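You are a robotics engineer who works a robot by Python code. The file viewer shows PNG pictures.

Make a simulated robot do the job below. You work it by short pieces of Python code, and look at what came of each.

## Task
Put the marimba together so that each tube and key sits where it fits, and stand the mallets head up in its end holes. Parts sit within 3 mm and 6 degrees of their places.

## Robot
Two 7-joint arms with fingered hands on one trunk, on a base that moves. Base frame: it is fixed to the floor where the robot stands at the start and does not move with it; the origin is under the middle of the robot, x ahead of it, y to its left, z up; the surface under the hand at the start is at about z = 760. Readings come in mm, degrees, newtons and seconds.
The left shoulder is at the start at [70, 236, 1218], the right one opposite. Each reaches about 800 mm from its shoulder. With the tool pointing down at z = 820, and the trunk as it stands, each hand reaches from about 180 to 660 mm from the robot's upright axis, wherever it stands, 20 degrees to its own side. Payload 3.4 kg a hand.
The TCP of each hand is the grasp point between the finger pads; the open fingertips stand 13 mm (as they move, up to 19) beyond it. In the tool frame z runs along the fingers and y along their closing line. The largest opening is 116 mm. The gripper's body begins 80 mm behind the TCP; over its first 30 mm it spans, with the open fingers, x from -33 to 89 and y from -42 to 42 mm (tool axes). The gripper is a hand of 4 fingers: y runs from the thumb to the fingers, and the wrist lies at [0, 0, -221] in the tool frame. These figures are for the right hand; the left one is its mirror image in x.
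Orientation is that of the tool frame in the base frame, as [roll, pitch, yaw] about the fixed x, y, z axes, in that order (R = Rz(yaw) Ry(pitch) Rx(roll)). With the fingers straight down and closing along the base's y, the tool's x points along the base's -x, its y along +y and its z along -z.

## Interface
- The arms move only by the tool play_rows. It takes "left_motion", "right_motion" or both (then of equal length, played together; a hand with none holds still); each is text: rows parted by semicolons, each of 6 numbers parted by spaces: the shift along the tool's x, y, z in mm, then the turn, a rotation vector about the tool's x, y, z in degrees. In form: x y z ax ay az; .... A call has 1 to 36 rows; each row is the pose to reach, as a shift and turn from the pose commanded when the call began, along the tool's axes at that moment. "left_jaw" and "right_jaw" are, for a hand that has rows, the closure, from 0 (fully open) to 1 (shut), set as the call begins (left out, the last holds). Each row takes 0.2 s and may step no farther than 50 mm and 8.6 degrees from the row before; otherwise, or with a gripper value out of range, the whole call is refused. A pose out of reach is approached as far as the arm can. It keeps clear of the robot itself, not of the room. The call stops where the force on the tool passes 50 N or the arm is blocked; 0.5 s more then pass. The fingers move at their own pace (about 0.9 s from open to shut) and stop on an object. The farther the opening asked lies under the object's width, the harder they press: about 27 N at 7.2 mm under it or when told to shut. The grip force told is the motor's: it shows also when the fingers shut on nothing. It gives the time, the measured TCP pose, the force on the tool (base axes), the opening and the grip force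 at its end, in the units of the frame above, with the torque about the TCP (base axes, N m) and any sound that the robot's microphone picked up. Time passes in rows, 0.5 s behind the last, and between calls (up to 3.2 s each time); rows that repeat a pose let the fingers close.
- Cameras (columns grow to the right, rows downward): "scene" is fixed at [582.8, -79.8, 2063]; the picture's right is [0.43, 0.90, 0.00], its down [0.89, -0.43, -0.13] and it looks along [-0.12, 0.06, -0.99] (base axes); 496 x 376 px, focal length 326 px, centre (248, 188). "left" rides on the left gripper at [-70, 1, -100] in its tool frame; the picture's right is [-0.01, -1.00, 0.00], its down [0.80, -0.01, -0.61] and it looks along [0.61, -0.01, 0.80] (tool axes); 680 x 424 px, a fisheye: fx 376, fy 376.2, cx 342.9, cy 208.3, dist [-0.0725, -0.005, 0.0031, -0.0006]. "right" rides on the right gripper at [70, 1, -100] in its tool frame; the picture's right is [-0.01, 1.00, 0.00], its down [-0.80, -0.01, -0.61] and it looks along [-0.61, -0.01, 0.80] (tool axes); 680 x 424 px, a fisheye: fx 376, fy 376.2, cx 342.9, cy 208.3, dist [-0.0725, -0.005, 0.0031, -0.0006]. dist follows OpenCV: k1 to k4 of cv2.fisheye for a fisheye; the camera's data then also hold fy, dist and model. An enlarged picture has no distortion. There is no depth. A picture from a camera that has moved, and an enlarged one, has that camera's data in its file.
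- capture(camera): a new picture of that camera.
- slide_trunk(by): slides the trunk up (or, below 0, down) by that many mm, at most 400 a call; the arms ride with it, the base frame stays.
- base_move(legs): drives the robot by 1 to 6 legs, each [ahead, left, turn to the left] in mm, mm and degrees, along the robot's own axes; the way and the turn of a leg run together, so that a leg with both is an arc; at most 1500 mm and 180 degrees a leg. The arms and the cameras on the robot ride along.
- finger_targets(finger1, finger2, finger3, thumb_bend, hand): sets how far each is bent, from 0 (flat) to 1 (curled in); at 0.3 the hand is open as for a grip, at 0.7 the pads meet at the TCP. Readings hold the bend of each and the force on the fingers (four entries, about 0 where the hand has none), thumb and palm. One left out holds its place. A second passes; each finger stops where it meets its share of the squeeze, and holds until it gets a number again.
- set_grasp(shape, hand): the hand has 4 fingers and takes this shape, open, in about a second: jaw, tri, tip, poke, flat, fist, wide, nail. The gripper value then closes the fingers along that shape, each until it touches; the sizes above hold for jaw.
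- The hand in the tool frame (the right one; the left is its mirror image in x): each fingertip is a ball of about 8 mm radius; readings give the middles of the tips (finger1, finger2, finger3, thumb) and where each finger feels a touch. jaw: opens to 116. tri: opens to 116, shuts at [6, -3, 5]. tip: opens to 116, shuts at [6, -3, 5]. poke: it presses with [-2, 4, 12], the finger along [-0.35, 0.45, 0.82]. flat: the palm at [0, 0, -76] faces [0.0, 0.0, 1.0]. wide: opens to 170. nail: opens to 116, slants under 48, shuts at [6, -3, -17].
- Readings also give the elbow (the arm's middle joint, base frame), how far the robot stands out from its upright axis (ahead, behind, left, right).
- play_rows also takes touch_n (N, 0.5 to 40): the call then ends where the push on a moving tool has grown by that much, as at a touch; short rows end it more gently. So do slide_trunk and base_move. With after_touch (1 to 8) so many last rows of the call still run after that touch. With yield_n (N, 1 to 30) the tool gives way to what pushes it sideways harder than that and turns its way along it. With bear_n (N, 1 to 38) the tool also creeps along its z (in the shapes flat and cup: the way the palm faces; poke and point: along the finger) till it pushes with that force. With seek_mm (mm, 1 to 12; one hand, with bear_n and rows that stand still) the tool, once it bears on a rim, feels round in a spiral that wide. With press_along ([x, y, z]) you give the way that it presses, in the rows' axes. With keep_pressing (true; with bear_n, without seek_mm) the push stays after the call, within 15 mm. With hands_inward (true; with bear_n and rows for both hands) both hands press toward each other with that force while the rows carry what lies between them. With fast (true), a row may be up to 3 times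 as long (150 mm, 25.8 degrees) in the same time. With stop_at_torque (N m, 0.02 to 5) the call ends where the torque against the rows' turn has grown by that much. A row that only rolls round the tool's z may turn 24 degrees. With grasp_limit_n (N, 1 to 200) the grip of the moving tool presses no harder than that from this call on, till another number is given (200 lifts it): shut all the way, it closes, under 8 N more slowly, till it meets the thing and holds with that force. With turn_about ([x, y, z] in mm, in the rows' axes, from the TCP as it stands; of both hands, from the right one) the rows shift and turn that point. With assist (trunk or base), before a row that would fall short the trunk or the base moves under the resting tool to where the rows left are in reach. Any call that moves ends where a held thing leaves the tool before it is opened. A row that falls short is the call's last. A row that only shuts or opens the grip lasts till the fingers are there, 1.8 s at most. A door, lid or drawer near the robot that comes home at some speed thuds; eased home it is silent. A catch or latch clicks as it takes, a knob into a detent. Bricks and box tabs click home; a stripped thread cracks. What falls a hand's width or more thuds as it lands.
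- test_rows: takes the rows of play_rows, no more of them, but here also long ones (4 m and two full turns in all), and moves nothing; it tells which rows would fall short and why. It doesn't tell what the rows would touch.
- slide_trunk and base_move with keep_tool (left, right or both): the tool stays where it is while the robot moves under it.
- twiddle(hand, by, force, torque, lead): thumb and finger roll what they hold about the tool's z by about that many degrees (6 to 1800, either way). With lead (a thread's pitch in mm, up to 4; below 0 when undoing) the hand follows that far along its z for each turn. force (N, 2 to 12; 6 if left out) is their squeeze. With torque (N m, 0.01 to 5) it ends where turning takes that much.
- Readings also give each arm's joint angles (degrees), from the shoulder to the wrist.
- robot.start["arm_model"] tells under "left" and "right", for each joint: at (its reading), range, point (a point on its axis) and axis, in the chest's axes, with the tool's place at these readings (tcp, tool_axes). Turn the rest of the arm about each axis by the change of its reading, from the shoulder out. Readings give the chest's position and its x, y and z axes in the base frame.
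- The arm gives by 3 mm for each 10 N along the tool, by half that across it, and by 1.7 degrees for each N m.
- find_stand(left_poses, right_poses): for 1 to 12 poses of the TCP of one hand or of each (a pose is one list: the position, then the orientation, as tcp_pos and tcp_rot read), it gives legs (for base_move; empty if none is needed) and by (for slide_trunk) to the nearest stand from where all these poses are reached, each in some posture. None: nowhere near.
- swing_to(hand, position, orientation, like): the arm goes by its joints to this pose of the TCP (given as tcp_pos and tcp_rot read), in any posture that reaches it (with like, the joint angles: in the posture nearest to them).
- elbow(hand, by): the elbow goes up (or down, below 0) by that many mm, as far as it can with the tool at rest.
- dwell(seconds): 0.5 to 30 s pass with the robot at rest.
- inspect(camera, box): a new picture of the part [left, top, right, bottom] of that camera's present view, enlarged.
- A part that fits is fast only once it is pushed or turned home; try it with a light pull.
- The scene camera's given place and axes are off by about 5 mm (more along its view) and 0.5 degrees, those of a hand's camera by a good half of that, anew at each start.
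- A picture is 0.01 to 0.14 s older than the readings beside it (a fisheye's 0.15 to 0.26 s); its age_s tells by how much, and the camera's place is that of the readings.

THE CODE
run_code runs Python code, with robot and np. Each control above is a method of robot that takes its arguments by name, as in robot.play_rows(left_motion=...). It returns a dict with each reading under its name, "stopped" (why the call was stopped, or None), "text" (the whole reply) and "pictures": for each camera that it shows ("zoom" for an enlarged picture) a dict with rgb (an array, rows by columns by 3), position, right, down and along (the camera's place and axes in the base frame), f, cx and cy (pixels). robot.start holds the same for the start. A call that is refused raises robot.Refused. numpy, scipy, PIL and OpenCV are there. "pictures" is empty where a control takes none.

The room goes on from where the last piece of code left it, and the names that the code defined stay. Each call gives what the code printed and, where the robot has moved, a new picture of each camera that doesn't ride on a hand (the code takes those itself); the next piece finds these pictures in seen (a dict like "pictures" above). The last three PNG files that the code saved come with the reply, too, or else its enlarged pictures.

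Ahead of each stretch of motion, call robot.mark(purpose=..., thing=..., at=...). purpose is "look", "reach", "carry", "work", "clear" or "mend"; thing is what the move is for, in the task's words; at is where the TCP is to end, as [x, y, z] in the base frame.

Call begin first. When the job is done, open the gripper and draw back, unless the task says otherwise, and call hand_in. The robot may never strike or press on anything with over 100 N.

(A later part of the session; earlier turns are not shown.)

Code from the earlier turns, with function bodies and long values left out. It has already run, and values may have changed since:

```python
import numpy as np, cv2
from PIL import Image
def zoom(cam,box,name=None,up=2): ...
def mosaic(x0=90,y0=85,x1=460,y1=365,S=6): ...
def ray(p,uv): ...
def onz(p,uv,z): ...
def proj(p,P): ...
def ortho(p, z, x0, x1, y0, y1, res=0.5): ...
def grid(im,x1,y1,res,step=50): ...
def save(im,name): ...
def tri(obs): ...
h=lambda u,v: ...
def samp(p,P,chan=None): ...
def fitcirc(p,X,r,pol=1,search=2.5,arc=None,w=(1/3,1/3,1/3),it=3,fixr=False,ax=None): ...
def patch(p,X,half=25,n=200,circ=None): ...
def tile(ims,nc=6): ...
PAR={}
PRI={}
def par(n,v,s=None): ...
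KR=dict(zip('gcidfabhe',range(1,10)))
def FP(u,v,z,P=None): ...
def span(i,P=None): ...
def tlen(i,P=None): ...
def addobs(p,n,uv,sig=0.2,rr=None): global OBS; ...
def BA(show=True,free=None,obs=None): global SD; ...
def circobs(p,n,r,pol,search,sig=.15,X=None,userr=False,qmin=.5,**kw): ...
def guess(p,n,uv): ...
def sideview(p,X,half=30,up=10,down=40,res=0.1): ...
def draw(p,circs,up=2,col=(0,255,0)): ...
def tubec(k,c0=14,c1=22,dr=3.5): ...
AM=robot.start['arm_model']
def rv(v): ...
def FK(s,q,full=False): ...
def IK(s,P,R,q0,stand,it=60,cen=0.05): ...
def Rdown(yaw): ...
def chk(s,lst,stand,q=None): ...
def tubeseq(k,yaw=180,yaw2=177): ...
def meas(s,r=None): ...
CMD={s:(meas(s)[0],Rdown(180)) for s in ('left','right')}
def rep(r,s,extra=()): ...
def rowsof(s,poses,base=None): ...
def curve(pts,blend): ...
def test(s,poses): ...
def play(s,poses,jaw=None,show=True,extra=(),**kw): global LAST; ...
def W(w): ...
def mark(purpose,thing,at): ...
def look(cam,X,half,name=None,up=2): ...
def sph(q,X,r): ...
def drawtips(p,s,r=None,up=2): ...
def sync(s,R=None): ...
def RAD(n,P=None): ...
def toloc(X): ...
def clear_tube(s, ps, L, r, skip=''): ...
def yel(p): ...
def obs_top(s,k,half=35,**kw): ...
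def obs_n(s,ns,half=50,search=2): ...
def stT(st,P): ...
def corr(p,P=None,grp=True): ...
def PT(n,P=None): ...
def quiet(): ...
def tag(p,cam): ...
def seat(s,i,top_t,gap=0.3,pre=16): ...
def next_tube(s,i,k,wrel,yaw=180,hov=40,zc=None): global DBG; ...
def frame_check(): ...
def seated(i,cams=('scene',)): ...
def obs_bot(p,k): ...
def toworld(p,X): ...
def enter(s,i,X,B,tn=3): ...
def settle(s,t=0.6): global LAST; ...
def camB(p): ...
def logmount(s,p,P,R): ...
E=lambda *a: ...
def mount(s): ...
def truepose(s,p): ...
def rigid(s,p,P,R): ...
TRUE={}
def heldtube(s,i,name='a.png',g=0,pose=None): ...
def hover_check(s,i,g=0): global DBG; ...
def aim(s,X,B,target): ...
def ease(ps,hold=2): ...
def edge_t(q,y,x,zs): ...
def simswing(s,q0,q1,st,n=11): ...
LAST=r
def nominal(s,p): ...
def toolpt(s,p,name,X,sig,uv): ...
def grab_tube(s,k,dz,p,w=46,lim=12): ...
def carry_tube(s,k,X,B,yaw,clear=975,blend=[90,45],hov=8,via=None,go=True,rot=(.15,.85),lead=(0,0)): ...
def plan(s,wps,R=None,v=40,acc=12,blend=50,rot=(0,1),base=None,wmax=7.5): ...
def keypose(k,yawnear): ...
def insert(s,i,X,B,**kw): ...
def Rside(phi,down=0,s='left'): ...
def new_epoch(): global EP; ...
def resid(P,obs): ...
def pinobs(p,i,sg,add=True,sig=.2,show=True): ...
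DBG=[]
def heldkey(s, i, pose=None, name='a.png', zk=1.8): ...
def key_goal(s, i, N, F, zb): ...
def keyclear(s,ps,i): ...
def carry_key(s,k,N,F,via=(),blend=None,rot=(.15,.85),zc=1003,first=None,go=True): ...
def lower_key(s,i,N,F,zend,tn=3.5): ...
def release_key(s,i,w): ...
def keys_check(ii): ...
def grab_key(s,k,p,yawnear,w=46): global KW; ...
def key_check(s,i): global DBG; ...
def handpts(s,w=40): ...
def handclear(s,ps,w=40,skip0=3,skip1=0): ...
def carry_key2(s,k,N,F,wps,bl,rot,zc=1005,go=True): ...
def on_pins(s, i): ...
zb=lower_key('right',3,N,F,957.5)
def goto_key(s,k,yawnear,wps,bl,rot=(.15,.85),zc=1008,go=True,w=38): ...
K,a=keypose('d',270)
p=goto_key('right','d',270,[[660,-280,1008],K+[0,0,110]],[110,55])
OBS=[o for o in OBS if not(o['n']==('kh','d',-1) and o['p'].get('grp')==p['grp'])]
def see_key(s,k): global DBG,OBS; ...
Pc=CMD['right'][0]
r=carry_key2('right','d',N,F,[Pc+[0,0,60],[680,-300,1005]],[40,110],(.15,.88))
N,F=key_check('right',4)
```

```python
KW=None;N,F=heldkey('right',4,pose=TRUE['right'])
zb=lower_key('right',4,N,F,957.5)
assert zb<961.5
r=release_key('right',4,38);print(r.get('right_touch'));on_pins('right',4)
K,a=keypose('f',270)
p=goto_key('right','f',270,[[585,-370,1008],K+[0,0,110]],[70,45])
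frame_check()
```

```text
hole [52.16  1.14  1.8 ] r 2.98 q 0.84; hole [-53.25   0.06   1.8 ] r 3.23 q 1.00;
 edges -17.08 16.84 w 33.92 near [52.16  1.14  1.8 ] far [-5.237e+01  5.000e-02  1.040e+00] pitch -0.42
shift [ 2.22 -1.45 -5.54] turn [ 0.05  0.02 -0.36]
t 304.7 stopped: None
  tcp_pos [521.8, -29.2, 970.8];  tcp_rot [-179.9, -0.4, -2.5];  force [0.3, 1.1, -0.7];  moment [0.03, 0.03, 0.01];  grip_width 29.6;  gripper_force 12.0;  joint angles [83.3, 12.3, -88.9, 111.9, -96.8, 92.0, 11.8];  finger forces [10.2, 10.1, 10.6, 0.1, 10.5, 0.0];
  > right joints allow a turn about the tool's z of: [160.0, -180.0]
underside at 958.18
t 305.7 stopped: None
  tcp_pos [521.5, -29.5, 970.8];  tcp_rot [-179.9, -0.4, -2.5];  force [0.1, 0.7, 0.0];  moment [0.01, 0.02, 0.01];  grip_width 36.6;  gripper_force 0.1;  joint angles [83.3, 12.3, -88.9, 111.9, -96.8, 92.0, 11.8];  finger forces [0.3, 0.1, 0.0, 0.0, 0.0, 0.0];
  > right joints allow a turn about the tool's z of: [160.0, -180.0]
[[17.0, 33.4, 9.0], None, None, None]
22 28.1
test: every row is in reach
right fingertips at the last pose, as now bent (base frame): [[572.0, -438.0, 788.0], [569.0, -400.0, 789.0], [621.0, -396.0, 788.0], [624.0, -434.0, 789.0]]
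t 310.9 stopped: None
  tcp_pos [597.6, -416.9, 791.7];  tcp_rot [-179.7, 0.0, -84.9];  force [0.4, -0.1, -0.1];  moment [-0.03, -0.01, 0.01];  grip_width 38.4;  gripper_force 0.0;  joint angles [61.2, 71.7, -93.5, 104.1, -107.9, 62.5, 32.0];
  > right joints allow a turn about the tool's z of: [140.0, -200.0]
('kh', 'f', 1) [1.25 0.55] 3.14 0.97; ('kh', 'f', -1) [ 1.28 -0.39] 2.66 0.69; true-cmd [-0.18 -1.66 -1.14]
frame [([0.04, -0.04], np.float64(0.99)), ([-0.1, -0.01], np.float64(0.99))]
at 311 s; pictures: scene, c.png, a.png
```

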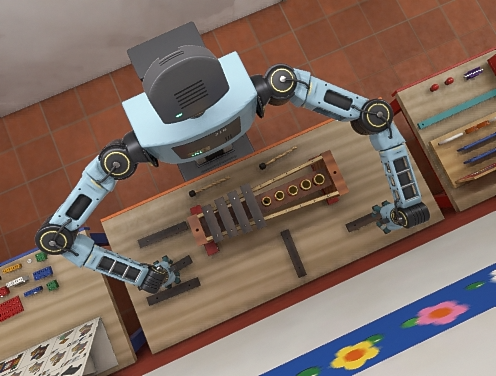

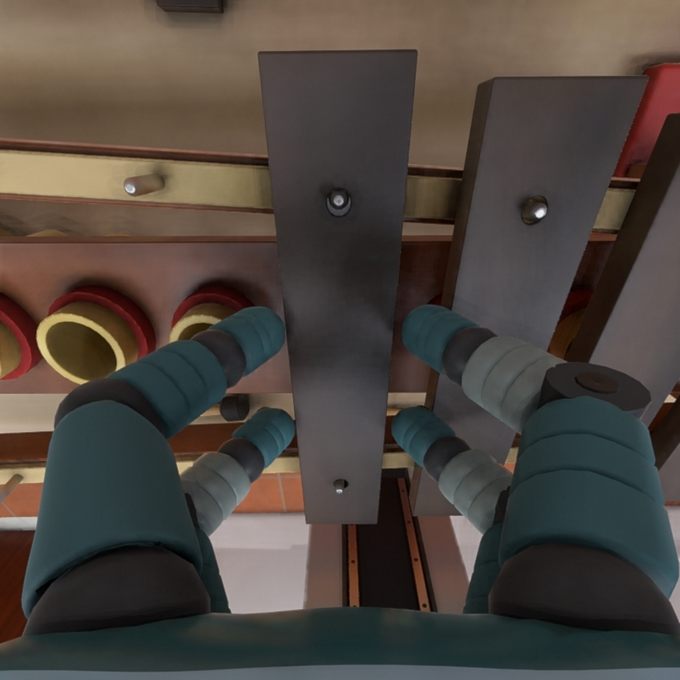

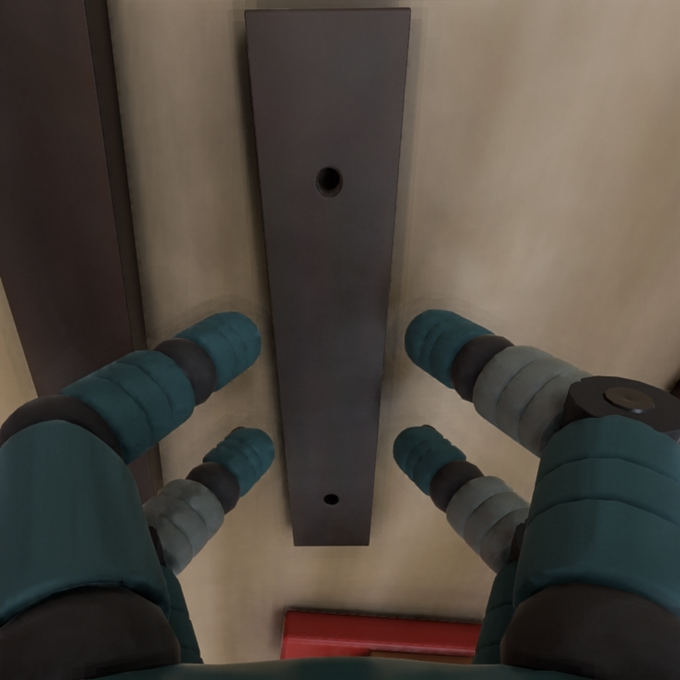

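```python
N,F=grab_key('right','f',p,270,w=44)
Pc=CMD['right'][0]
r=carry_key2('right','f',N,F,[Pc+[0,0,90],[590,-395,1008]],[40,55],(.15,.88))
N,F=key_check('right',5)
```

```text
at [0.16 1.73 1.37] True [-0.3, 0.5, 0.5]
t 315.1 stopped: None
  tcp_pos [597.4, -414.8, 774.5];  tcp_rot [-179.8, 0.0, -84.9];  force [-0.3, -0.1, -0.3];  moment [0.0, 0.05, 0.01];  grip_width 31.4;  gripper_force 11.7;  joint angles [59.3, 69.4, -94.1, 101.3, -109.0, 60.3, 32.2];  fingertips [[19.1, 22.9, 3.9], [-18.7, 22.4, 3.8], [-19.2, -21.9, 3.6], [18.1, -22.4, 3.9]];  finger forces [9.9, 10.4, 10.4, 0.0, 10.0, 0.0];
  > right joints allow a turn about the tool's z of: [140.0, -200.0]
[[19.4, 17.3, 3.0], [-18.7, 17.6, 4.2], [-19.3, -16.5, 5.0], [18.0, -17.2, 3.9]]
 hole [55.92  0.97  1.8 ] r 3.36 q 0.89; hole [-55.25   0.42   1.8 ] r 3.17 q 0.94;
 edges -17.28 17.04 w 34.32 near [55.92  0.97  1.8 ] far [-54.12   0.41   0.84] pitch -0.50
27 clear 23.3 25.7
test: every row is in reach
right fingertips at the last pose, as now bent (base frame): [[540.0, -3.0, 980.0], [502.0, -1.0, 979.0], [504.0, 44.0, 979.0], [541.0, 42.0, 980.0]]
t 322.1 stopped: None
  tcp_pos [522.4, 20.5, 982.8];  tcp_rot [180.0, -0.4, -2.6];  force [0.1, -0.3, -1.6];  moment [-0.06, 0.0, 0.0];  grip_width 30.9;  gripper_force 11.9;  joint angles [82.8, 1.7, -87.2, 101.5, -97.2, 93.9, 12.0];  fingertips [[19.1, 22.9, 3.9], [-19.6, 22.2, 3.7], [-19.2, -21.9, 3.6], [18.1, -22.4, 3.9]];  finger forces [9.4, 10.6, 10.2, 0.0, 9.9, 0.1];
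  > right joints allow a turn about the tool's z of: [160.0, -180.0]
[(3, ([1.46, 1.12], 1.13)), (4, ([1.34, 0.81], 1.04)), (6, ([1.27, 0.9], 1.11)), (7, ([1.12, 1.08], 1.18))]
[(3, ([0.06, 0.2], 1.15)), (4, ([0.03, -0.04], 1.05)), (6, ([0.02, 0.0], 1.11)), (7, ([-0.05, 0.08], 1.18))]
 hole [56.01  0.88  1.8 ] r 3.01 q 0.70; hole [-55.08   0.12   1.8 ] r 3.22 q 0.98;
 edges -17.16 17.12 w 34.28 near [56.01  0.88  1.8 ] far [-54.02   0.12   0.91] pitch -0.47
 hole bottom - pin tip [-2.34 -0.51  2.41]
 hole bottom - pin tip [-2.34 -0.65  2.55]
 fr [525.15  21.58  -3.09] true-cmd [-2.26 -0.86 -3.12] true-read [-0.65  1.04 -1.31]
at 322 s; pictures: scene, b.png, a.png
```

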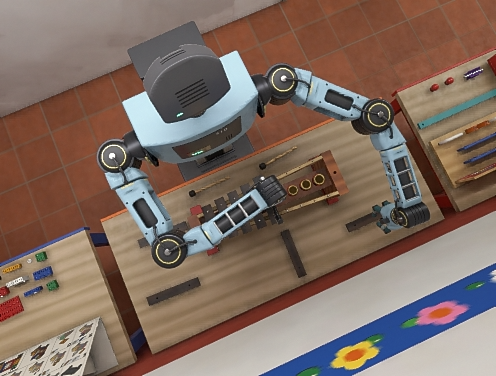

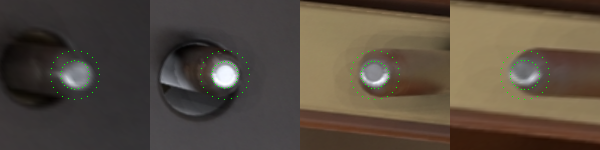

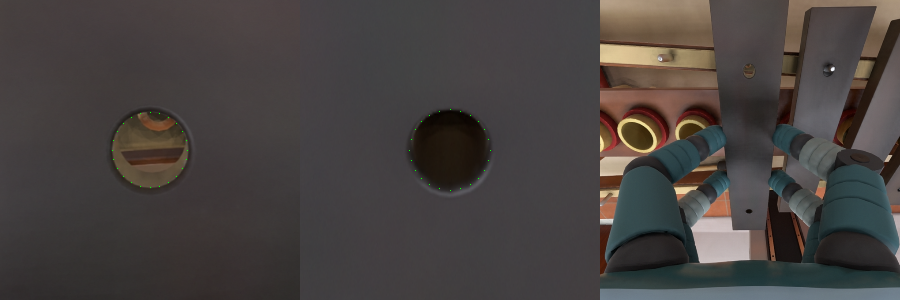

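```python
zb=lower_key('right',5,N,F,958.3)
assert zb<962
r=release_key('right',5,38);print(r.get('right_touch'));on_pins('right',5)
K,a=keypose('h',270);P0=CMD['right'][0];Wt=K+[0,-140,135]
ps=ease(plan('right',[np.r_[P0[:2],1008],[550,-370,1008],Wt],R=Rdown(a),blend=[22,110],rot=(.12,.85),wmax=8,acc=11),hold=1);hc=handclear('right',ps);print(len(ps),hc);t=test('right',ps)
assert 'every row is in reach' in t['text'] and hc>10
mark('reach','key 8',K+[0,0,13]);r=play('right',ps)
frame_check();zoom('scene',[185,150,330,260],'b.png');print(LAST['left_tcp_pos'],LAST['chest position'])
```

```text
shift [ 2.42  0.59 -2.48] turn [-0.06 -0.07 -0.07]
t 324.2 stopped: None
  tcp_pos [523.8, 21.0, 973.4];  tcp_rot [180.0, -0.4, -2.6];  force [-0.4, -0.5, -1.1];  moment [0.01, 0.0, 0.01];  grip_width 30.6;  gripper_force 12.3;  joint angles [82.1, 1.5, -88.3, 100.9, -98.1, 93.0, 11.6];  finger forces [10.1, 10.3, 10.5, 0.0, 9.8, 0.0];
  > right joints allow a turn about the tool's z of: [160.0, -180.0]
underside at 960.86
t 325.4 stopped: None
  tcp_pos [523.9, 21.0, 973.7];  tcp_rot [180.0, -0.4, -2.6];  force [0.5, -0.6, 0.1];  moment [-0.01, -0.01, 0.03];  grip_width 38.7;  gripper_force 0.0;  joint angles [82.1, 1.5, -88.2, 100.9, -98.1, 93.0, 11.6];  finger forces [0.0, 0.0, 0.0, 0.1, 0.0, 0.1];
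  > right joints allow a turn about the tool's z of: [160.0, -180.0]
None
23 26.5
test: every row is in reach
right fingertips at the last pose, as now bent (base frame): [[430.0, -550.0, 889.0], [432.0, -512.0, 889.0], [485.0, -516.0, 889.0], [482.0, -554.0, 889.0]]
t 330.8 stopped: None
  tcp_pos [458.0, -533.4, 893.3];  tcp_rot [-180.0, 0.2, -93.6];  force [0.2, -0.3, -0.5];  moment [0.0, 0.02, -0.01];  grip_width 39.2;  gripper_force 0.0;  joint angles [66.1, 115.1, -92.9, 126.3, -96.5, 64.1, 16.0];
  > right joints allow a turn about the tool's z of: [150.0, -180.0]
frame [([0.02, -0.05], np.float64(0.99)), ([-0.1, -0.02], np.float64(1.0))]
[753.7, 368.9, 901.5] [198.4, -68.7, 1215.3]
at 331 s; pictures: scene, c.png, b.png
```

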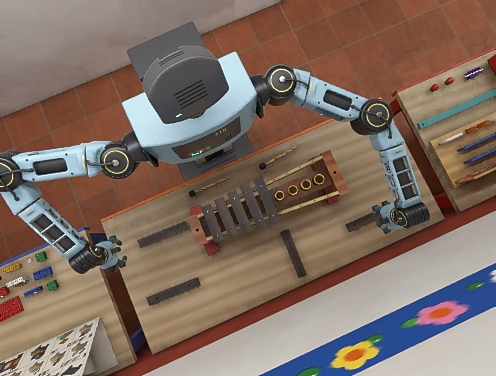

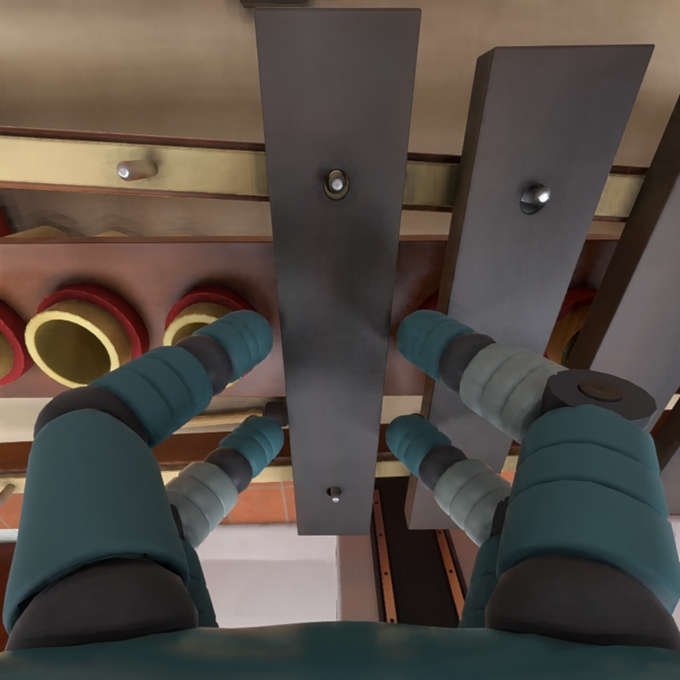

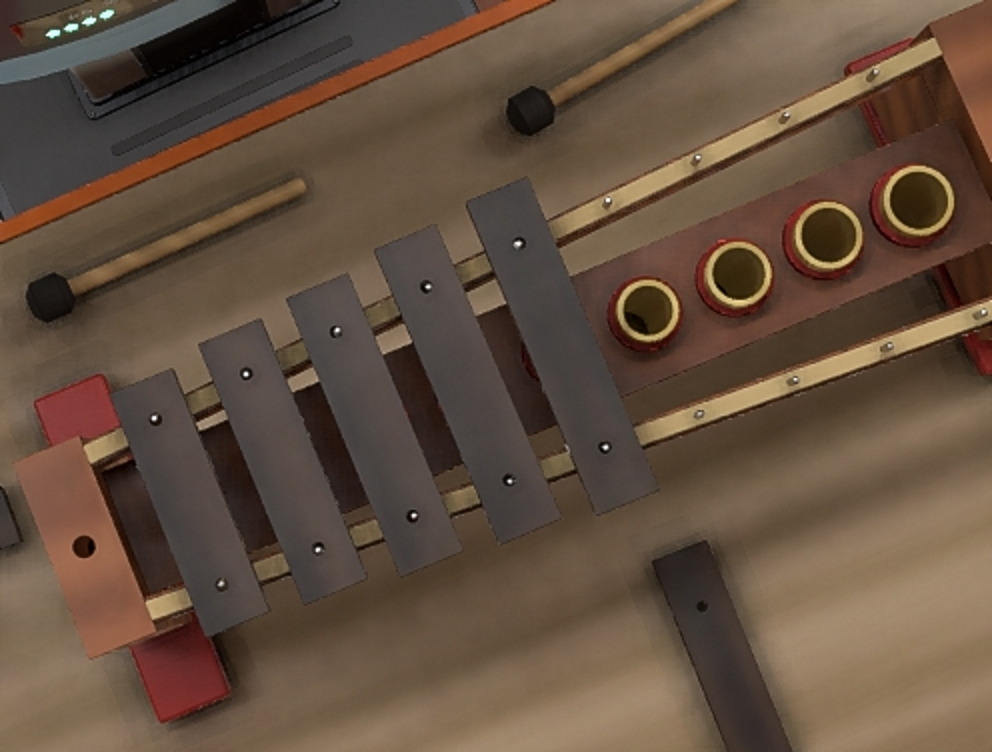

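```python
print(KR,{k:PAR['K'+k].round(1) for k in KR})
p=robot.capture(camera='scene')['pictures']['scene'];Image.fromarray(cv2.resize(p['rgb'],None,fx=2.5,fy=2.5,interpolation=cv2.INTER_CUBIC)).save('a.png')
```

```text
{'g': 1, 'c': 2, 'i': 3, 'd': 4, 'f': 5, 'a': 6, 'b': 7, 'h': 8, 'e': 9} {'g': array([ 529.6, -384. ,   94.4]), 'c': array([ 714.9, -111. ,   83.4]), 'i': array([ 374.3, -406.6,   91.2]), 'd': array([ 742.2, -409.3,   88.4]), 'f': array([ 596.8, -416.2,   94.9]), 'a': array([754.6, 366.5,  88.2]), 'b': array([745.3,  40.8,  -4.3]), 'h': array([ 456.9, -391.5,   86.1]), 'e': array([ 674. , -442.5,   85.6])}
at 331 s; pictures: a.png
```

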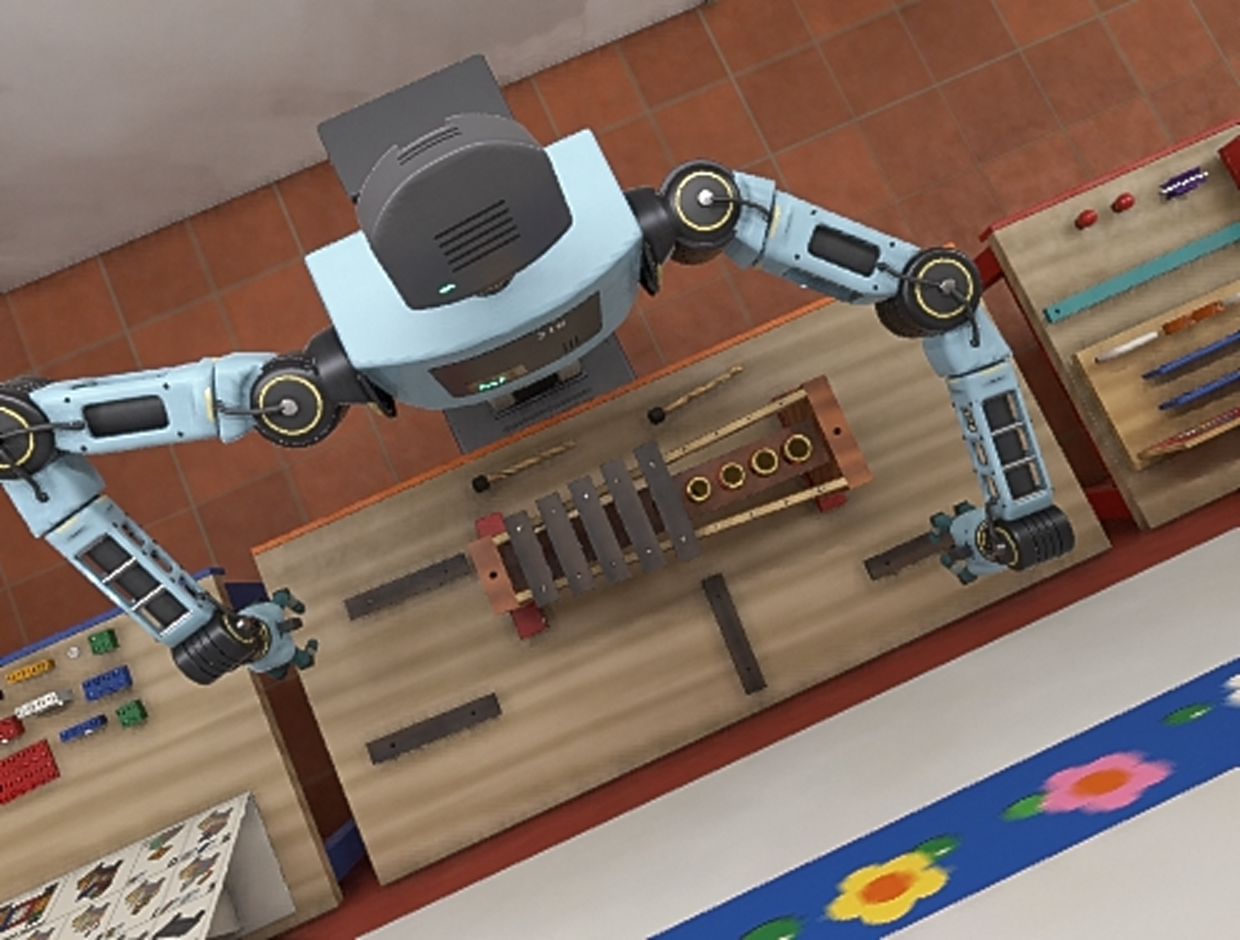

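```python
print(LAST['text'][:1500])
st2=(198,-69,0,1160)
Ka,aa=keypose('a',270);Kb,ab=keypose('b',180)
q=np.array(LAST['left_joints']) if 'left_joints' in LAST else None
print([k for k in LAST.keys()])
```

```text
t: 330.8
left_tcp_pos: [753.7, 368.9, 901.5]
left_tcp_rot: [180.0, -0.1, -91.8]
left_force: [0.1, -0.7, 0.3]
left_moment: [-0.02, 0.03, 0.04]
left_grip_width: 17.0
left_gripper_force: 0.1
left_shape: jaw
left_bend: [0.64, 0.63, 0.64, 0.64]
left_finger forces: [0.0, 0.1, 0.0, 0.1, 0.1, 0.1]
left_fingertips: [[-18.5, 17.9, 4.6], [18.7, 17.2, 4.6], [19.4, -16.6, 5.2], [-19.3, -18.5, 5.0]]
left_joint angles: [80.0, 52.8, -91.1, 58.1, -90.3, 78.9, 3.5]
left_elbow: [452.5, 365.0, 1182.7]
right_tcp_pos: [458.0, -533.4, 893.3]
right_tcp_rot: [-180.0, 0.2, -93.6]
right_force: [0.2, -0.3, -0.5]
right_moment: [0.0, 0.02, -0.01]
right_grip_width: 39.2
right_gripper_force: 0.0
right_shape: jaw
right_bend: [0.57, 0.57, 0.57, 0.56]
right_finger forces: [0.1, 0.0, 0.0, 0.0, 0.1, 0.1]
right_fingertips: [[18.5, 27.3, 4.2], [-18.9, 26.7, 4.0], [-18.8, -27.1, 4.3], [18.5, -27.5, 4.1]]
right_joint angles: [66.1, 115.1, -92.9, 126.3, -96.5, 64.1, 16.0]
right_elbow: [184.7, -563.1, 1252.8]
right joints allow a turn about the tool's z of: [150.0, -180.0]
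trunk travel left (down, up): [-725.0, 215.0]
robot x, y, heading: [192.2, -69.3, -0.1]
stands out: [613.0, 263.0, 532.0, 560.0]
chest position: [198.4, -68.7, 1215.3]
chest axes: [[1.0, 0.0001, -0.0019], [-0.0001, 1.0, 0.0002], [0.0019, -0.0002, 1.0]]
['stopped', 'text', 't', 'left_tcp_pos', 'left_tcp_rot', 'left_force', 'left_moment', 'left_grip_width', 'left_gripper_force', 'left_shape', 'left_bend', 'left_finger forces', 'left_fingertips', 'left_joint angles', 'left_elbow', 'right_tcp_pos', 'right_tcp_rot', 'right_force', 'right_moment', 'right_grip_width', 'right_gripper_force', 'right_shape', 'right_bend', 'right_finger forces', 'right_fingertips', 'right_joint angles', 'right_elbow', "right joints allow a turn about the tool's z of", 'trunk travel left (down, up)', 'robot x, y, heading', 'stands out', 'chest position', 'chest axes', 'pictures']
at 331 s; pictures: none, as the robot has not moved
```

```python
q0=np.array(LAST['left_joint angles'])
for zc in (1175,1155):
    print(zc)
    st2=(198,-69,0,zc)
    chk('left',[('hov6',Ka+[0,0,33],aa),('pick6',Ka+[0,0,12],aa),('up6',Ka+[0,0,110],aa),('mid',[680,250,1008],230),('pl6h',FP(50,0,1005),177),('pl6',FP(50,0,968),177),
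     ('up',[700,50,1008],177),('pick7',Kb+[0,0,12],ab),('up7',Kb+[0,0,110],ab),('mid',[700,80,1008],177),('pl7h',FP(100,0,1005),177),('pl7',FP(100,0,968),177)],st2,q0)
```

```text
1175
hov6     [755 366 794] err 0.0 marg 43 [ 72  46 -91  47 -90  72  -1] elbow [ 466  344 1110]
pick6    [755 366 773] err 0.0 marg 41 [ 69  43 -89  43 -90  70  -2] elbow [ 470  334 1099]
up6      [755 366 871] err 0.0 marg 34 [ 80  52 -89  57 -91  81   3] elbow [ 454  365 1142]
mid      [ 680  250 1008] err 0.0 marg 19 [ 98  63 -91  97 -86  96  -6] elbow [ 415  397 1196]
pl6h     [ 528   72 1005] err 0.0 marg 11 [104  52 -93 133 -78  90 -12] elbow [ 450  366 1219]
pl6      [528  72 968] err 0.0 marg 10 [101  52 -98 134 -84  86 -12] elbow [ 452  366 1208]
up       [ 700   50 1008] err 0.0 marg 26 [104  32 -99  89 -78  89 -37] elbow [ 507  286 1230]
pick7    [745  41 773] err 0.0 marg 40 [  76   17 -103   60  -93   69  -49] elbow [ 526  221 1105]
up7      [745  41 871] err 0.0 marg 36 [ 85  23 -99  71 -90  79 -45] elbow [ 528  246 1151]
mid      [ 700   80 1008] err 0.0 marg 25 [102  37 -97  91 -80  90 -39] elbow [ 497  307 1223]
pl7h     [ 531  121 1005] err 0.0 marg 9 [108  64 -98 135 -78  90 -22] elbow [ 406  400 1218]
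pl7      [531 121 968] err 0.0 marg 8 [ 103   64 -100  136  -85   87  -21] elbow [ 408  400 1203]
1155
hov6     [755 366 794] err 0.0 marg 41 [ 74  48 -91  50 -90  74   1] elbow [ 462  351 1100]
pick6    [755 366 773] err 0.0 marg 43 [ 72  46 -90  47 -91  72  -1] elbow [ 466  343 1089]
up6      [755 366 871] err 0.0 marg 32 [ 82  53 -90  58 -91  83   4] elbow [ 452  368 1131]
mid      [ 680  250 1008] err 0.0 marg 17 [102  62 -92  96 -84  98  -6] elbow [ 416  396 1185]
pl6h     [ 528   72 1005] err 0.0 marg 12 [108  52 -93 132 -74  91 -13] elbow [ 447  365 1212]
pl6      [528  72 968] err 0.0 marg 10 [105  52 -98 134 -80  87 -13] elbow [ 450  366 1202]
up       [ 700   50 1008] err 0.0 marg 25 [ 107   31 -100   88  -76   90  -38] elbow [ 505  284 1223]
pick7    [745  41 773] err 0.0 marg 41 [  79   18 -104   63  -92   70  -48] elbow [ 528  227 1098]
up7      [745  41 871] err 0.0 marg 35 [ 88  23 -99  72 -88  80 -45] elbow [ 528  248 1143]
mid      [ 700   80 1008] err 0.0 marg 24 [106  36 -98  90 -77  91 -40] elbow [ 495  305 1216]
pl7h     [ 531  121 1005] err 0.0 marg 10 [113  63 -98 134 -74  92 -22] elbow [ 404  398 1209]
pl7      [531 121 968] err 0.0 marg 8 [ 108   64 -101  136  -81   88  -22] elbow [ 407  400 1195]
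at 331 s; pictures: none, as the robot has not moved
```

```python
s='left';k='a'
mark('reach','key 6',Ka+[0,0,13])
r=robot.slide_trunk(by=-60);LAST=r;print(r['stopped'],r['left_tcp_pos'],r['right_tcp_pos'],r['chest position'])
for h in ('left','right'): CMD[h]=(CMD[h][0]+[0,0,-60],CMD[h][1])
ps=ease(plan(s,[Ka+[0,0,33]],R=Rdown(aa),acc=9));print(len(ps));test(s,ps)
r=play(s,ps,jaw=W(44))
p=see_key(s,k)
```

```text
None [754.1, 368.1, 843.6] [457.6, -532.3, 834.7] [199.3, -70.2, 1157.0]
9
test: every row is in reach
left fingertips at the last pose, as now bent (base frame): [[737.0, 387.0, 790.0], [736.0, 349.0, 790.0], [770.0, 348.0, 791.0], [772.0, 386.0, 790.0]]
t 333.9 stopped: None
  tcp_pos [755.4, 367.7, 796.0];  tcp_rot [180.0, -0.1, -91.8];  force [-0.1, -0.3, 0.5];  moment [-0.01, -0.01, 0.02];  grip_width 42.3;  gripper_force 0.2;  joint angles [74.8, 49.2, -91.7, 52.2, -89.7, 73.4, 1.2];
  > left joints allow a turn about the tool's z of: [170.0, -170.0]
('kh', 'a', 1) [-0.23  0.9 ] 3.12 0.84; ('kh', 'a', -1) [-0.5   1.12] 3.22 0.87; true-cmd [-0.89  0.42  2.29]
at 334 s; pictures: scene, a.png
```

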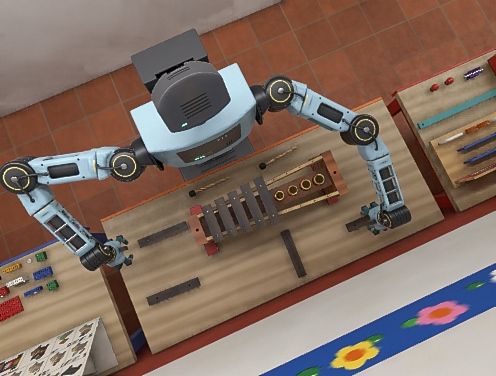

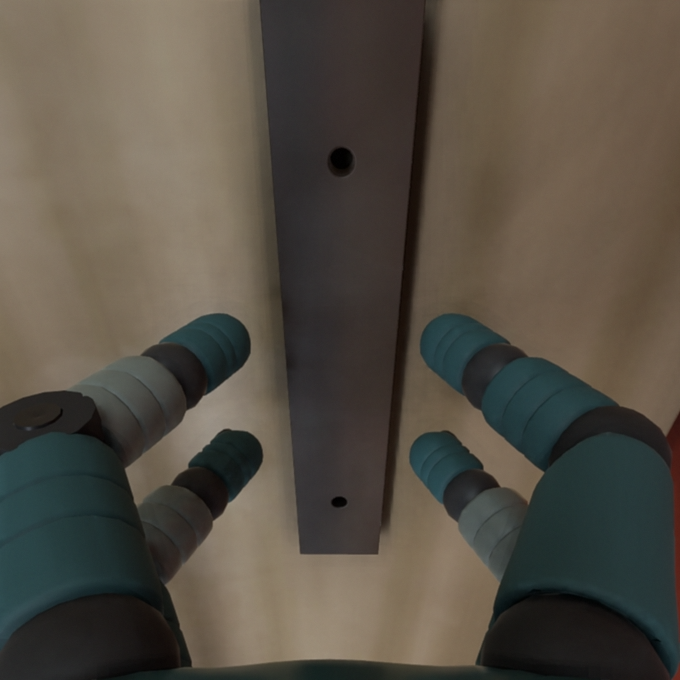

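```python
N,F=grab_key(s,k,p,270,w=44)
Pc=CMD[s][0]
ps=carry_key2(s,k,N,F,[Pc+[0,0,90],[720,290,1008]],[40,55],(.15,.88),go=False)
```

```text
at [ 0.13 -0.04  0.92] True [1.1, -0.9, 1.1]
t 337.6 stopped: None
  tcp_pos [755.2, 366.5, 774.1];  tcp_rot [180.0, -0.1, -91.8];  force [-0.3, -0.6, 0.2];  moment [-0.02, 0.04, 0.0];  grip_width 29.2;  gripper_force 12.3;  joint angles [72.4, 46.6, -91.6, 48.0, -89.2, 71.1, -0.5];  fingertips [[-18.6, 21.6, 3.8], [19.8, 22.1, 5.6], [18.7, -22.6, 5.2], [-19.0, -21.5, 4.7]];  finger forces [11.4, 12.2, 11.4, 0.0, 10.9, 0.0];
  > left joints allow a turn about the tool's z of: [170.0, -170.0]
[[-19.4, 17.5, 4.1], [18.3, 17.7, 4.5], [19.3, -16.6, 4.9], [-17.6, -17.1, 4.1]]
 hole [-57.58   0.36   1.8 ] r 3.16 q 0.89; hole [58.48  0.52  1.8 ] r 3.25 q 0.89;
 edges -17.00 17.04 w 34.04 near [-57.58   0.36   1.8 ] far [57.97  0.52  1.38] pitch -0.21
25 clear 23.2 24.3
test: every row is in reach
left fingertips at the last pose, as now bent (base frame): [[547.0, 94.0, 980.0], [509.0, 96.0, 979.0], [507.0, 52.0, 979.0], [544.0, 50.0, 981.0]]
at 338 s; pictures: scene, a.png
```

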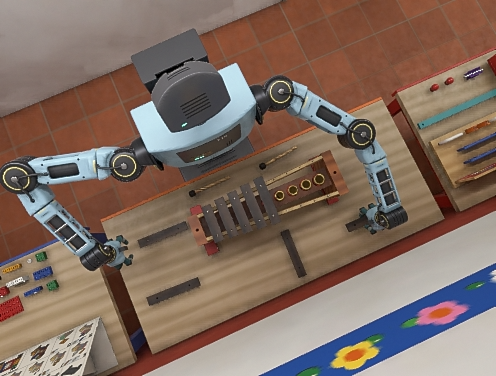

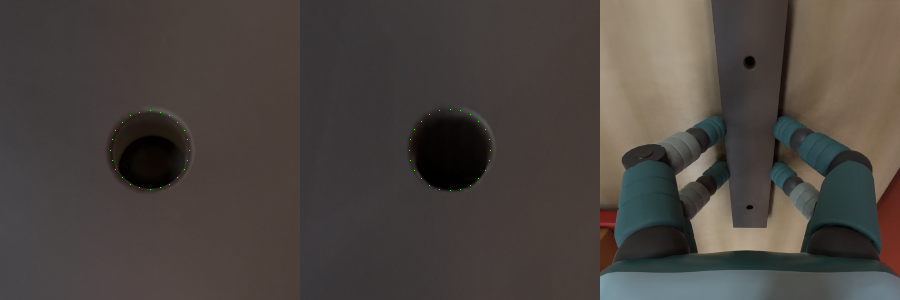

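```python
r=carry_key2(s,k,N,F,[Pc+[0,0,90],[720,290,1008]],[40,55],(.15,.88))
KW=None
N,F=key_check(s,6)
```

```text
25 clear 23.2 24.3
test: every row is in reach
left fingertips at the last pose, as now bent (base frame): [[547.0, 94.0, 980.0], [509.0, 96.0, 979.0], [507.0, 52.0, 979.0], [544.0, 50.0, 981.0]]
t 343.5 stopped: None
  tcp_pos [526.2, 73.8, 985.3];  tcp_rot [180.0, 0.1, 176.9];  force [0.2, -0.3, -0.6];  moment [0.02, 0.02, 0.02];  grip_width 29.2;  gripper_force 11.6;  joint angles [95.1, 53.2, -83.8, 134.2, -80.8, 95.1, -11.5];  fingertips [[-18.6, 21.6, 3.8], [19.8, 22.1, 5.6], [19.4, -21.7, 4.3], [-19.0, -21.5, 4.7]];  finger forces [10.9, 11.2, 11.2, 0.1, 10.6, 0.0];
  > left joints allow a turn about the tool's z of: [160.0, -180.0]
[(4, ([0.27, 1.2], 1.13)), (5, ([0.45, 1.08], 1.03)), (7, ([0.6, 1.08], 1.14)), (8, ([0.58, 0.92], 1.23))]
[(4, ([-0.12, 0.05], 1.13)), (5, ([-0.0, 0.0], 1.01)), (7, ([-0.02, 0.08], 1.14)), (8, ([-0.02, -0.12], 1.24))]
 hole [-5.749e+01 -2.000e-02  1.800e+00] r 3.14 q 0.69; hole [58.62  0.17  1.8 ] r 3.21 q 0.94;
 edges -17.12 16.92 w 34.04 near [-5.749e+01 -2.000e-02  1.800e+00] far [58.06  0.16  1.35] pitch -0.23
 hole bottom - pin tip [-1.99  1.33  5.36]
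 hole bottom - pin tip [-1.98  1.51  5.43]
 fr [525.12  21.63  -3.08] true-cmd [-1.7   1.84 -0.2 ] true-read [-0.14 -0.88 -0.7 ]
at 344 s; pictures: scene, b.png, a.png
```

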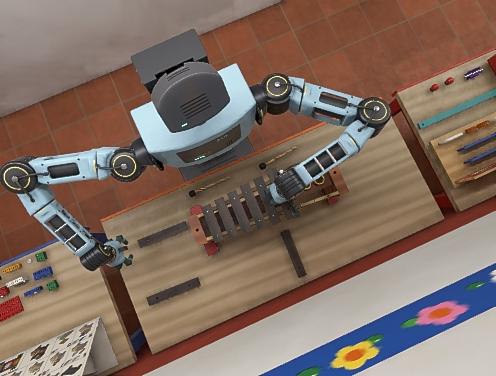

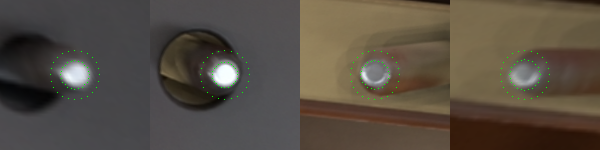

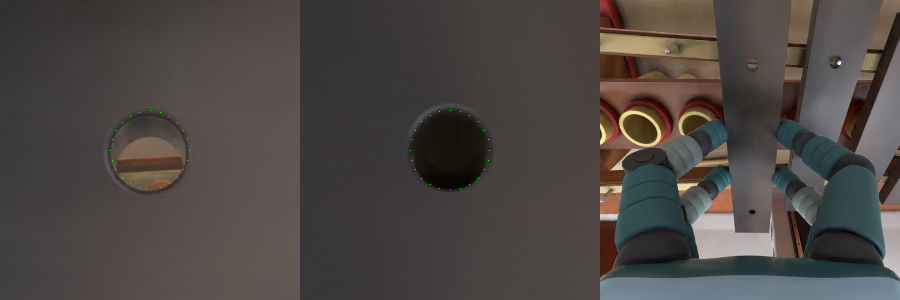

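```python
zb=lower_key(s,6,N,F,958.3); assert zb<962
release_key(s,6,38); p=on_pins(s,6); frame_check()
```

```text
shift [ 2.02 -1.44 -5.4 ] turn [ 0.09 -0.04  0.09]
t 345.4 stopped: None
  tcp_pos [528.1, 70.8, 970.6];  tcp_rot [180.0, 0.0, 176.9];  force [0.8, -0.3, -1.7];  moment [0.01, -0.02, -0.04];  grip_width 29.2;  gripper_force 11.7;  joint angles [93.4, 52.8, -85.3, 134.0, -83.5, 93.8, -11.5];  finger forces [10.9, 11.2, 11.3, 0.1, 10.7, 0.0];
  > left joints allow a turn about the tool's z of: [160.0, -180.0]
underside at 957.83
t 346.4 stopped: None
  tcp_pos [528.3, 70.8, 970.9];  tcp_rot [180.0, 0.1, 176.9];  force [0.5, 0.1, -0.2];  moment [0.02, -0.02, 0.02];  grip_width 35.5;  gripper_force 0.1;  joint angles [93.4, 52.8, -85.2, 134.0, -83.5, 93.8, -11.5];  finger forces [0.0, 0.0, 0.3, 0.0, 0.0, 0.1];
  > left joints allow a turn about the tool's z of: [160.0, -180.0]
frame [([0.04, -0.05], np.float64(1.0)), ([-0.12, -0.02], np.float64(0.99))]
at 346 s; pictures: scene, c.png
```

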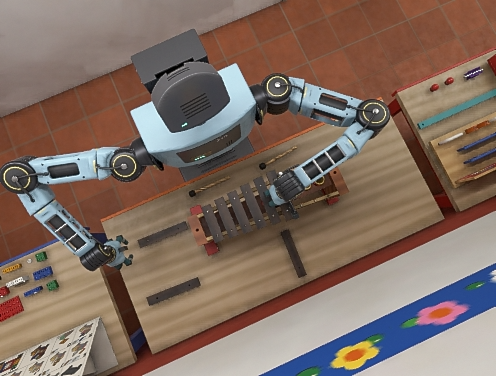

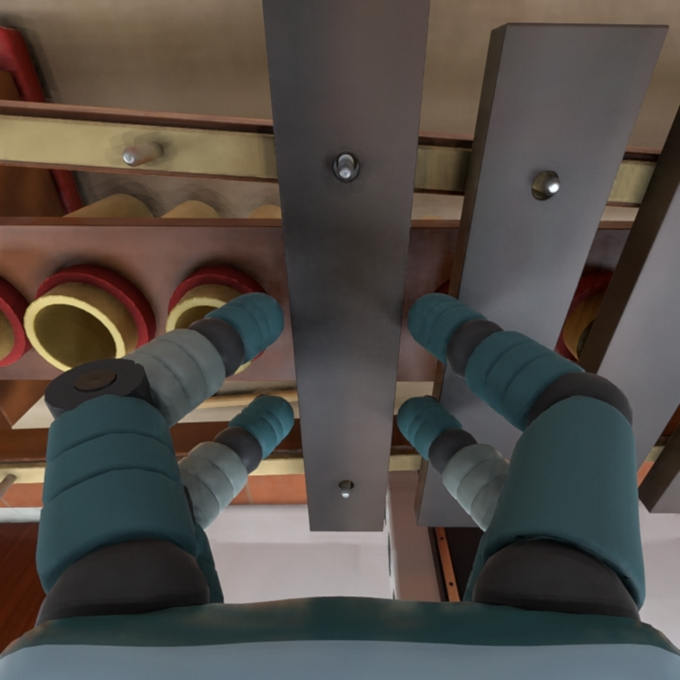

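```python
k='b';K,a=keypose(k,180)
p=goto_key(s,k,180,[[715,46,1008],K+[0,0,110]],[70,45])
```

```text
18 27.6
test: every row is in reach
left fingertips at the last pose, as now bent (base frame): [[765.0, 67.0, 789.0], [728.0, 70.0, 789.0], [723.0, 17.0, 789.0], [761.0, 14.0, 789.0]]
t 350.1 stopped: None
  tcp_pos [745.4, 40.9, 793.9];  tcp_rot [-180.0, 0.2, 175.7];  force [-0.1, -0.1, -1.2];  moment [0.0, -0.03, -0.02];  grip_width 37.2;  gripper_force 0.1;  joint angles [76.6, 21.5, -95.6, 67.5, -97.9, 75.3, -46.6];
  > left joints allow a turn about the tool's z of: [120.0, -220.0]
('kh', 'b', 1) [0.39 0.15] 2.57 1.0; ('kh', 'b', -1) [-0.15  0.14] 3.21 0.92; true-cmd [-1.24  0.25 -0.08]
at 350 s; pictures: scene, a.png
```

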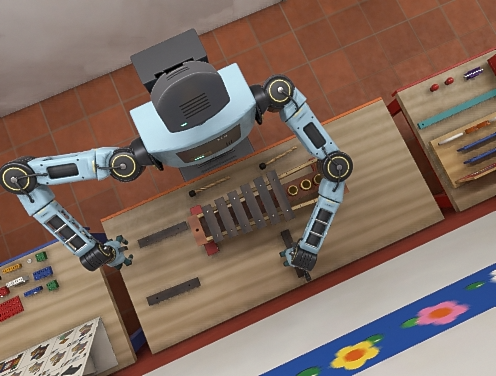

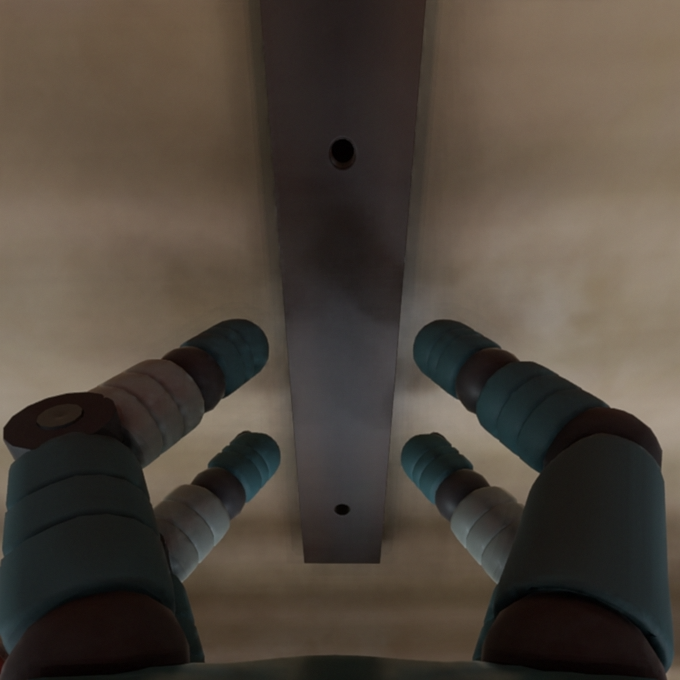

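```python
N,F=grab_key(s,k,p,180,w=44)
Pc=CMD[s][0]
ps=carry_key2(s,k,N,F,[Pc+[0,0,90],[735,55,1012]],[40,55],(.15,.88),go=False)
```

```text
at [-0.14  0.38  0.22] True [-0.6, 0.1, -0.6]
t 354.5 stopped: None
  tcp_pos [744.1, 40.4, 773.9];  tcp_rot [179.7, -0.4, 175.7];  force [-0.3, 0.0, -0.4];  moment [0.08, -0.01, -0.03];  grip_width 30.1;  gripper_force 11.9;  joint angles [74.7, 19.6, -96.2, 64.0, -98.3, 73.9, -48.0];  fingertips [[-19.1, 21.5, 3.7], [18.7, 22.5, 5.2], [18.6, -23.2, 3.8], [-17.8, -21.7, 3.9]];  finger forces [11.2, 12.6, 11.0, 0.0, 11.8, 0.1];
  > left joints allow a turn about the tool's z of: [120.0, -220.0]
[[-19.0, 17.2, 4.0], [18.7, 17.3, 4.8], [18.4, -17.6, 4.8], [-18.2, -16.8, 4.0]]
 hole [-60.63   0.38   1.8 ] r 3.23 q 0.88; hole [60.4  -0.31  1.8 ] r 3.18 q 0.93;
 edges -17.84 17.16 w 35.00 near [-60.63   0.38   1.8 ] far [60.42 -0.31  1.82] pitch 0.01
22 clear 23.8 27.0
test: every row is in reach
left fingertips at the last pose, as now bent (base frame): [[551.0, 144.0, 981.0], [513.0, 146.0, 979.0], [511.0, 101.0, 981.0], [548.0, 100.0, 981.0]]
at 355 s; pictures: scene, a.png
```

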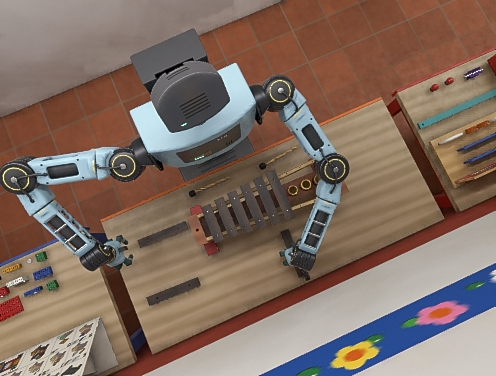

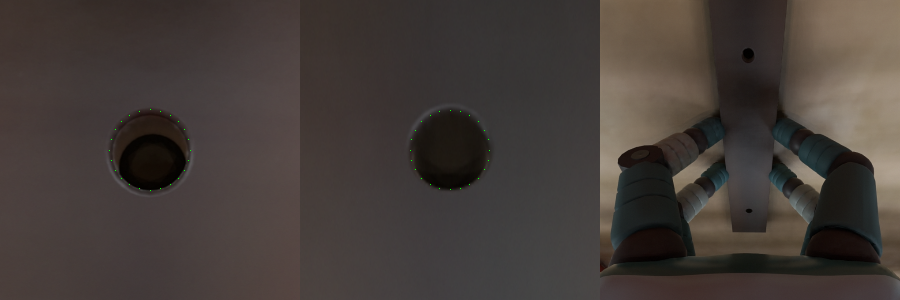

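```python
r=carry_key2(s,k,N,F,[Pc+[0,0,90],[735,55,1012]],[40,55],(.15,.88))
KW=None
N,F=key_check(s,7)
```

```text
22 clear 23.8 27.0
test: every row is in reach
left fingertips at the last pose, as now bent (base frame): [[551.0, 144.0, 981.0], [513.0, 146.0, 979.0], [511.0, 101.0, 981.0], [548.0, 100.0, 981.0]]
t 359.0 stopped: None
  tcp_pos [531.0, 122.7, 983.9];  tcp_rot [-179.8, 0.0, 176.7];  force [0.3, 0.6, -0.1];  moment [-0.02, -0.02, -0.01];  grip_width 29.4;  gripper_force 12.0;  joint angles [93.2, 64.8, -82.8, 136.1, -81.7, 95.8, -21.5];  fingertips [[-19.1, 21.5, 3.7], [18.7, 22.5, 5.2], [18.6, -23.2, 3.8], [-17.8, -21.7, 3.9]];  finger forces [10.7, 11.6, 11.2, 0.0, 10.9, 0.0];
  > left joints allow a turn about the tool's z of: [150.0, -190.0]
[(5, ([-1.38, -0.8], 1.17)), (6, ([-1.28, -0.96], 1.06)), (8, ([-1.2, -1.03], 1.19)), (9, ([-1.23, -1.13], 1.18))]
[(5, ([-0.1, 0.12], 1.15)), (6, ([-0.03, -0.03], 1.04)), (8, ([0.05, -0.03], 1.19)), (9, ([-0.05, -0.03], 1.18))]
 hole [-60.7   0.4   1.8] r 3.09 q 0.58; hole [60.3  -0.39  1.8 ] r 3.18 q 0.98;
 edges -16.56 17.20 w 33.76 near [-60.7   0.4   1.8] far [60.35 -0.38  1.84] pitch 0.02
 hole bottom - pin tip [-0.13  1.98  4.69]
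 hole bottom - pin tip [-0.14  1.76  4.63]
 fr [525.09  21.61  -3.08] true-cmd [-0.63  1.58 -0.71] true-read [-0.84  0.66  0.21]
at 359 s; pictures: scene, b.png, a.png
```

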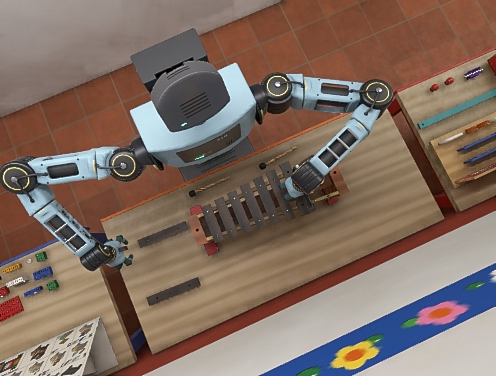

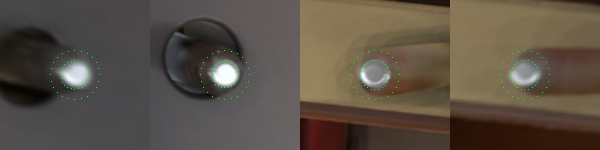

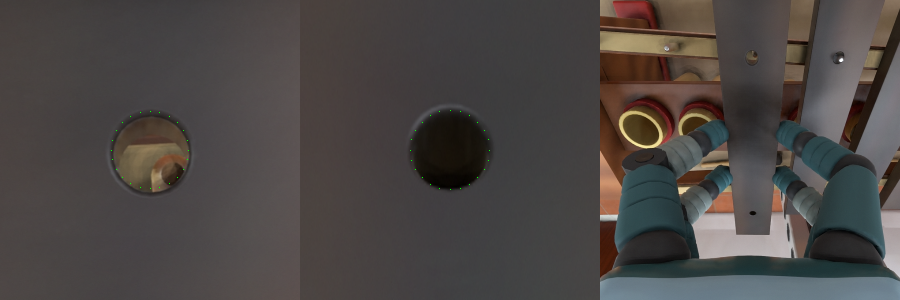

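```python
zb=lower_key(s,7,N,F,958.3); assert zb<962
release_key(s,7,38); p=on_pins(s,7); frame_check()
```

```text
shift [ 0.13 -1.89 -4.66] turn [ 0.11  0.02 -0.1 ]
t 360.8 stopped: None
  tcp_pos [531.9, 121.4, 972.4];  tcp_rot [-179.9, 0.0, 176.7];  force [0.1, 0.5, -1.4];  moment [0.01, 0.04, -0.01];  grip_width 29.4;  gripper_force 12.2;  joint angles [91.7, 64.4, -83.9, 136.2, -84.0, 94.6, -21.2];  finger forces [10.6, 11.6, 11.2, 0.1, 11.0, 0.0];
  > left joints allow a turn about the tool's z of: [150.0, -190.0]
underside at 959.38
t 361.7 stopped: None
  tcp_pos [532.0, 121.1, 972.0];  tcp_rot [-179.9, 0.0, 176.7];  force [-0.5, -0.1, -0.2];  moment [-0.01, -0.01, 0.01];  grip_width 36.7;  gripper_force 0.0;  joint angles [91.6, 64.4, -83.9, 136.3, -84.1, 94.5, -21.2];  finger forces [0.0, 0.0, 0.0, 0.0, 0.0, 0.1];
  > left joints allow a turn about the tool's z of: [150.0, -190.0]
frame [([0.05, -0.04], np.float64(0.98)), ([-0.12, -0.0], np.float64(1.0))]
at 362 s; pictures: scene, c.png
```

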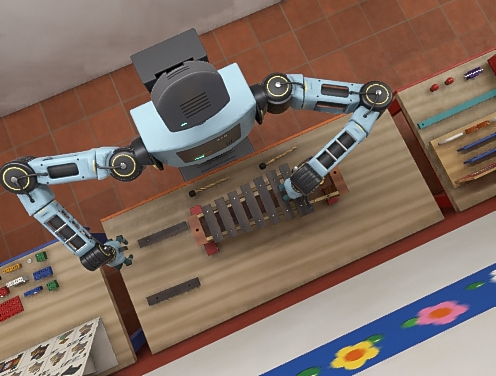

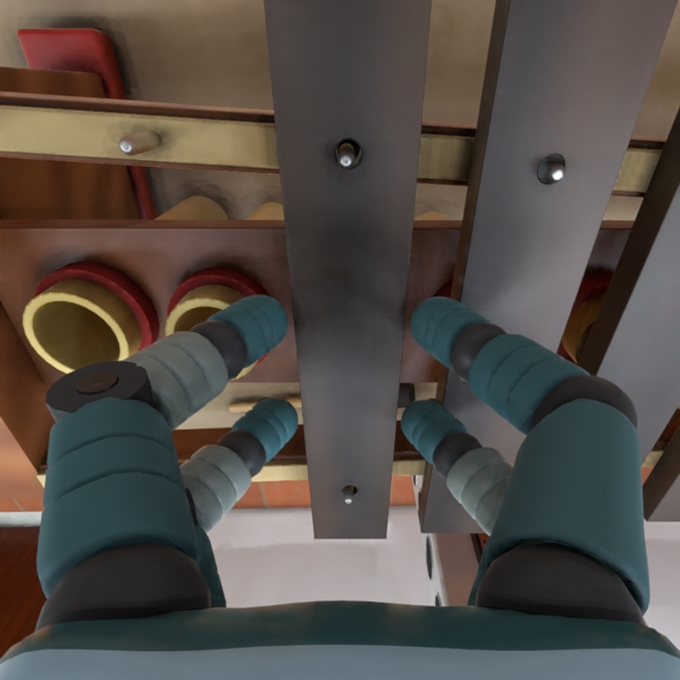

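```python
pL=look('scene',[375,160,770],120);pR=look('scene',[361,-140,770],120)
oL=ortho(corr(pL),770,315,435,50,270,.25);oR=ortho(corr(pR),770,300,420,-250,-30,.25)
Image.fromarray(np.vstack([oL,oR])).save('a.png')
pH=look('left',[375,170,768],110);Image.fromarray(pH['rgb']).save('b.png')
print(np.array(AM['left']['range']),np.array(AM['right']['range']))
```

```text
[[ -66.  170.]
 [ -23.  147.]
 [-147.  147.]
 [   2.  144.]
 [-164.  164.]
 [-115.  115.]
 [-172.  172.]] [[ -66.  170.]
 [ -23.  147.]
 [-147.  147.]
 [   2.  144.]
 [-164.  164.]
 [-115.  115.]
 [-172.  172.]]
at 362 s; pictures: a.png, b.png
```

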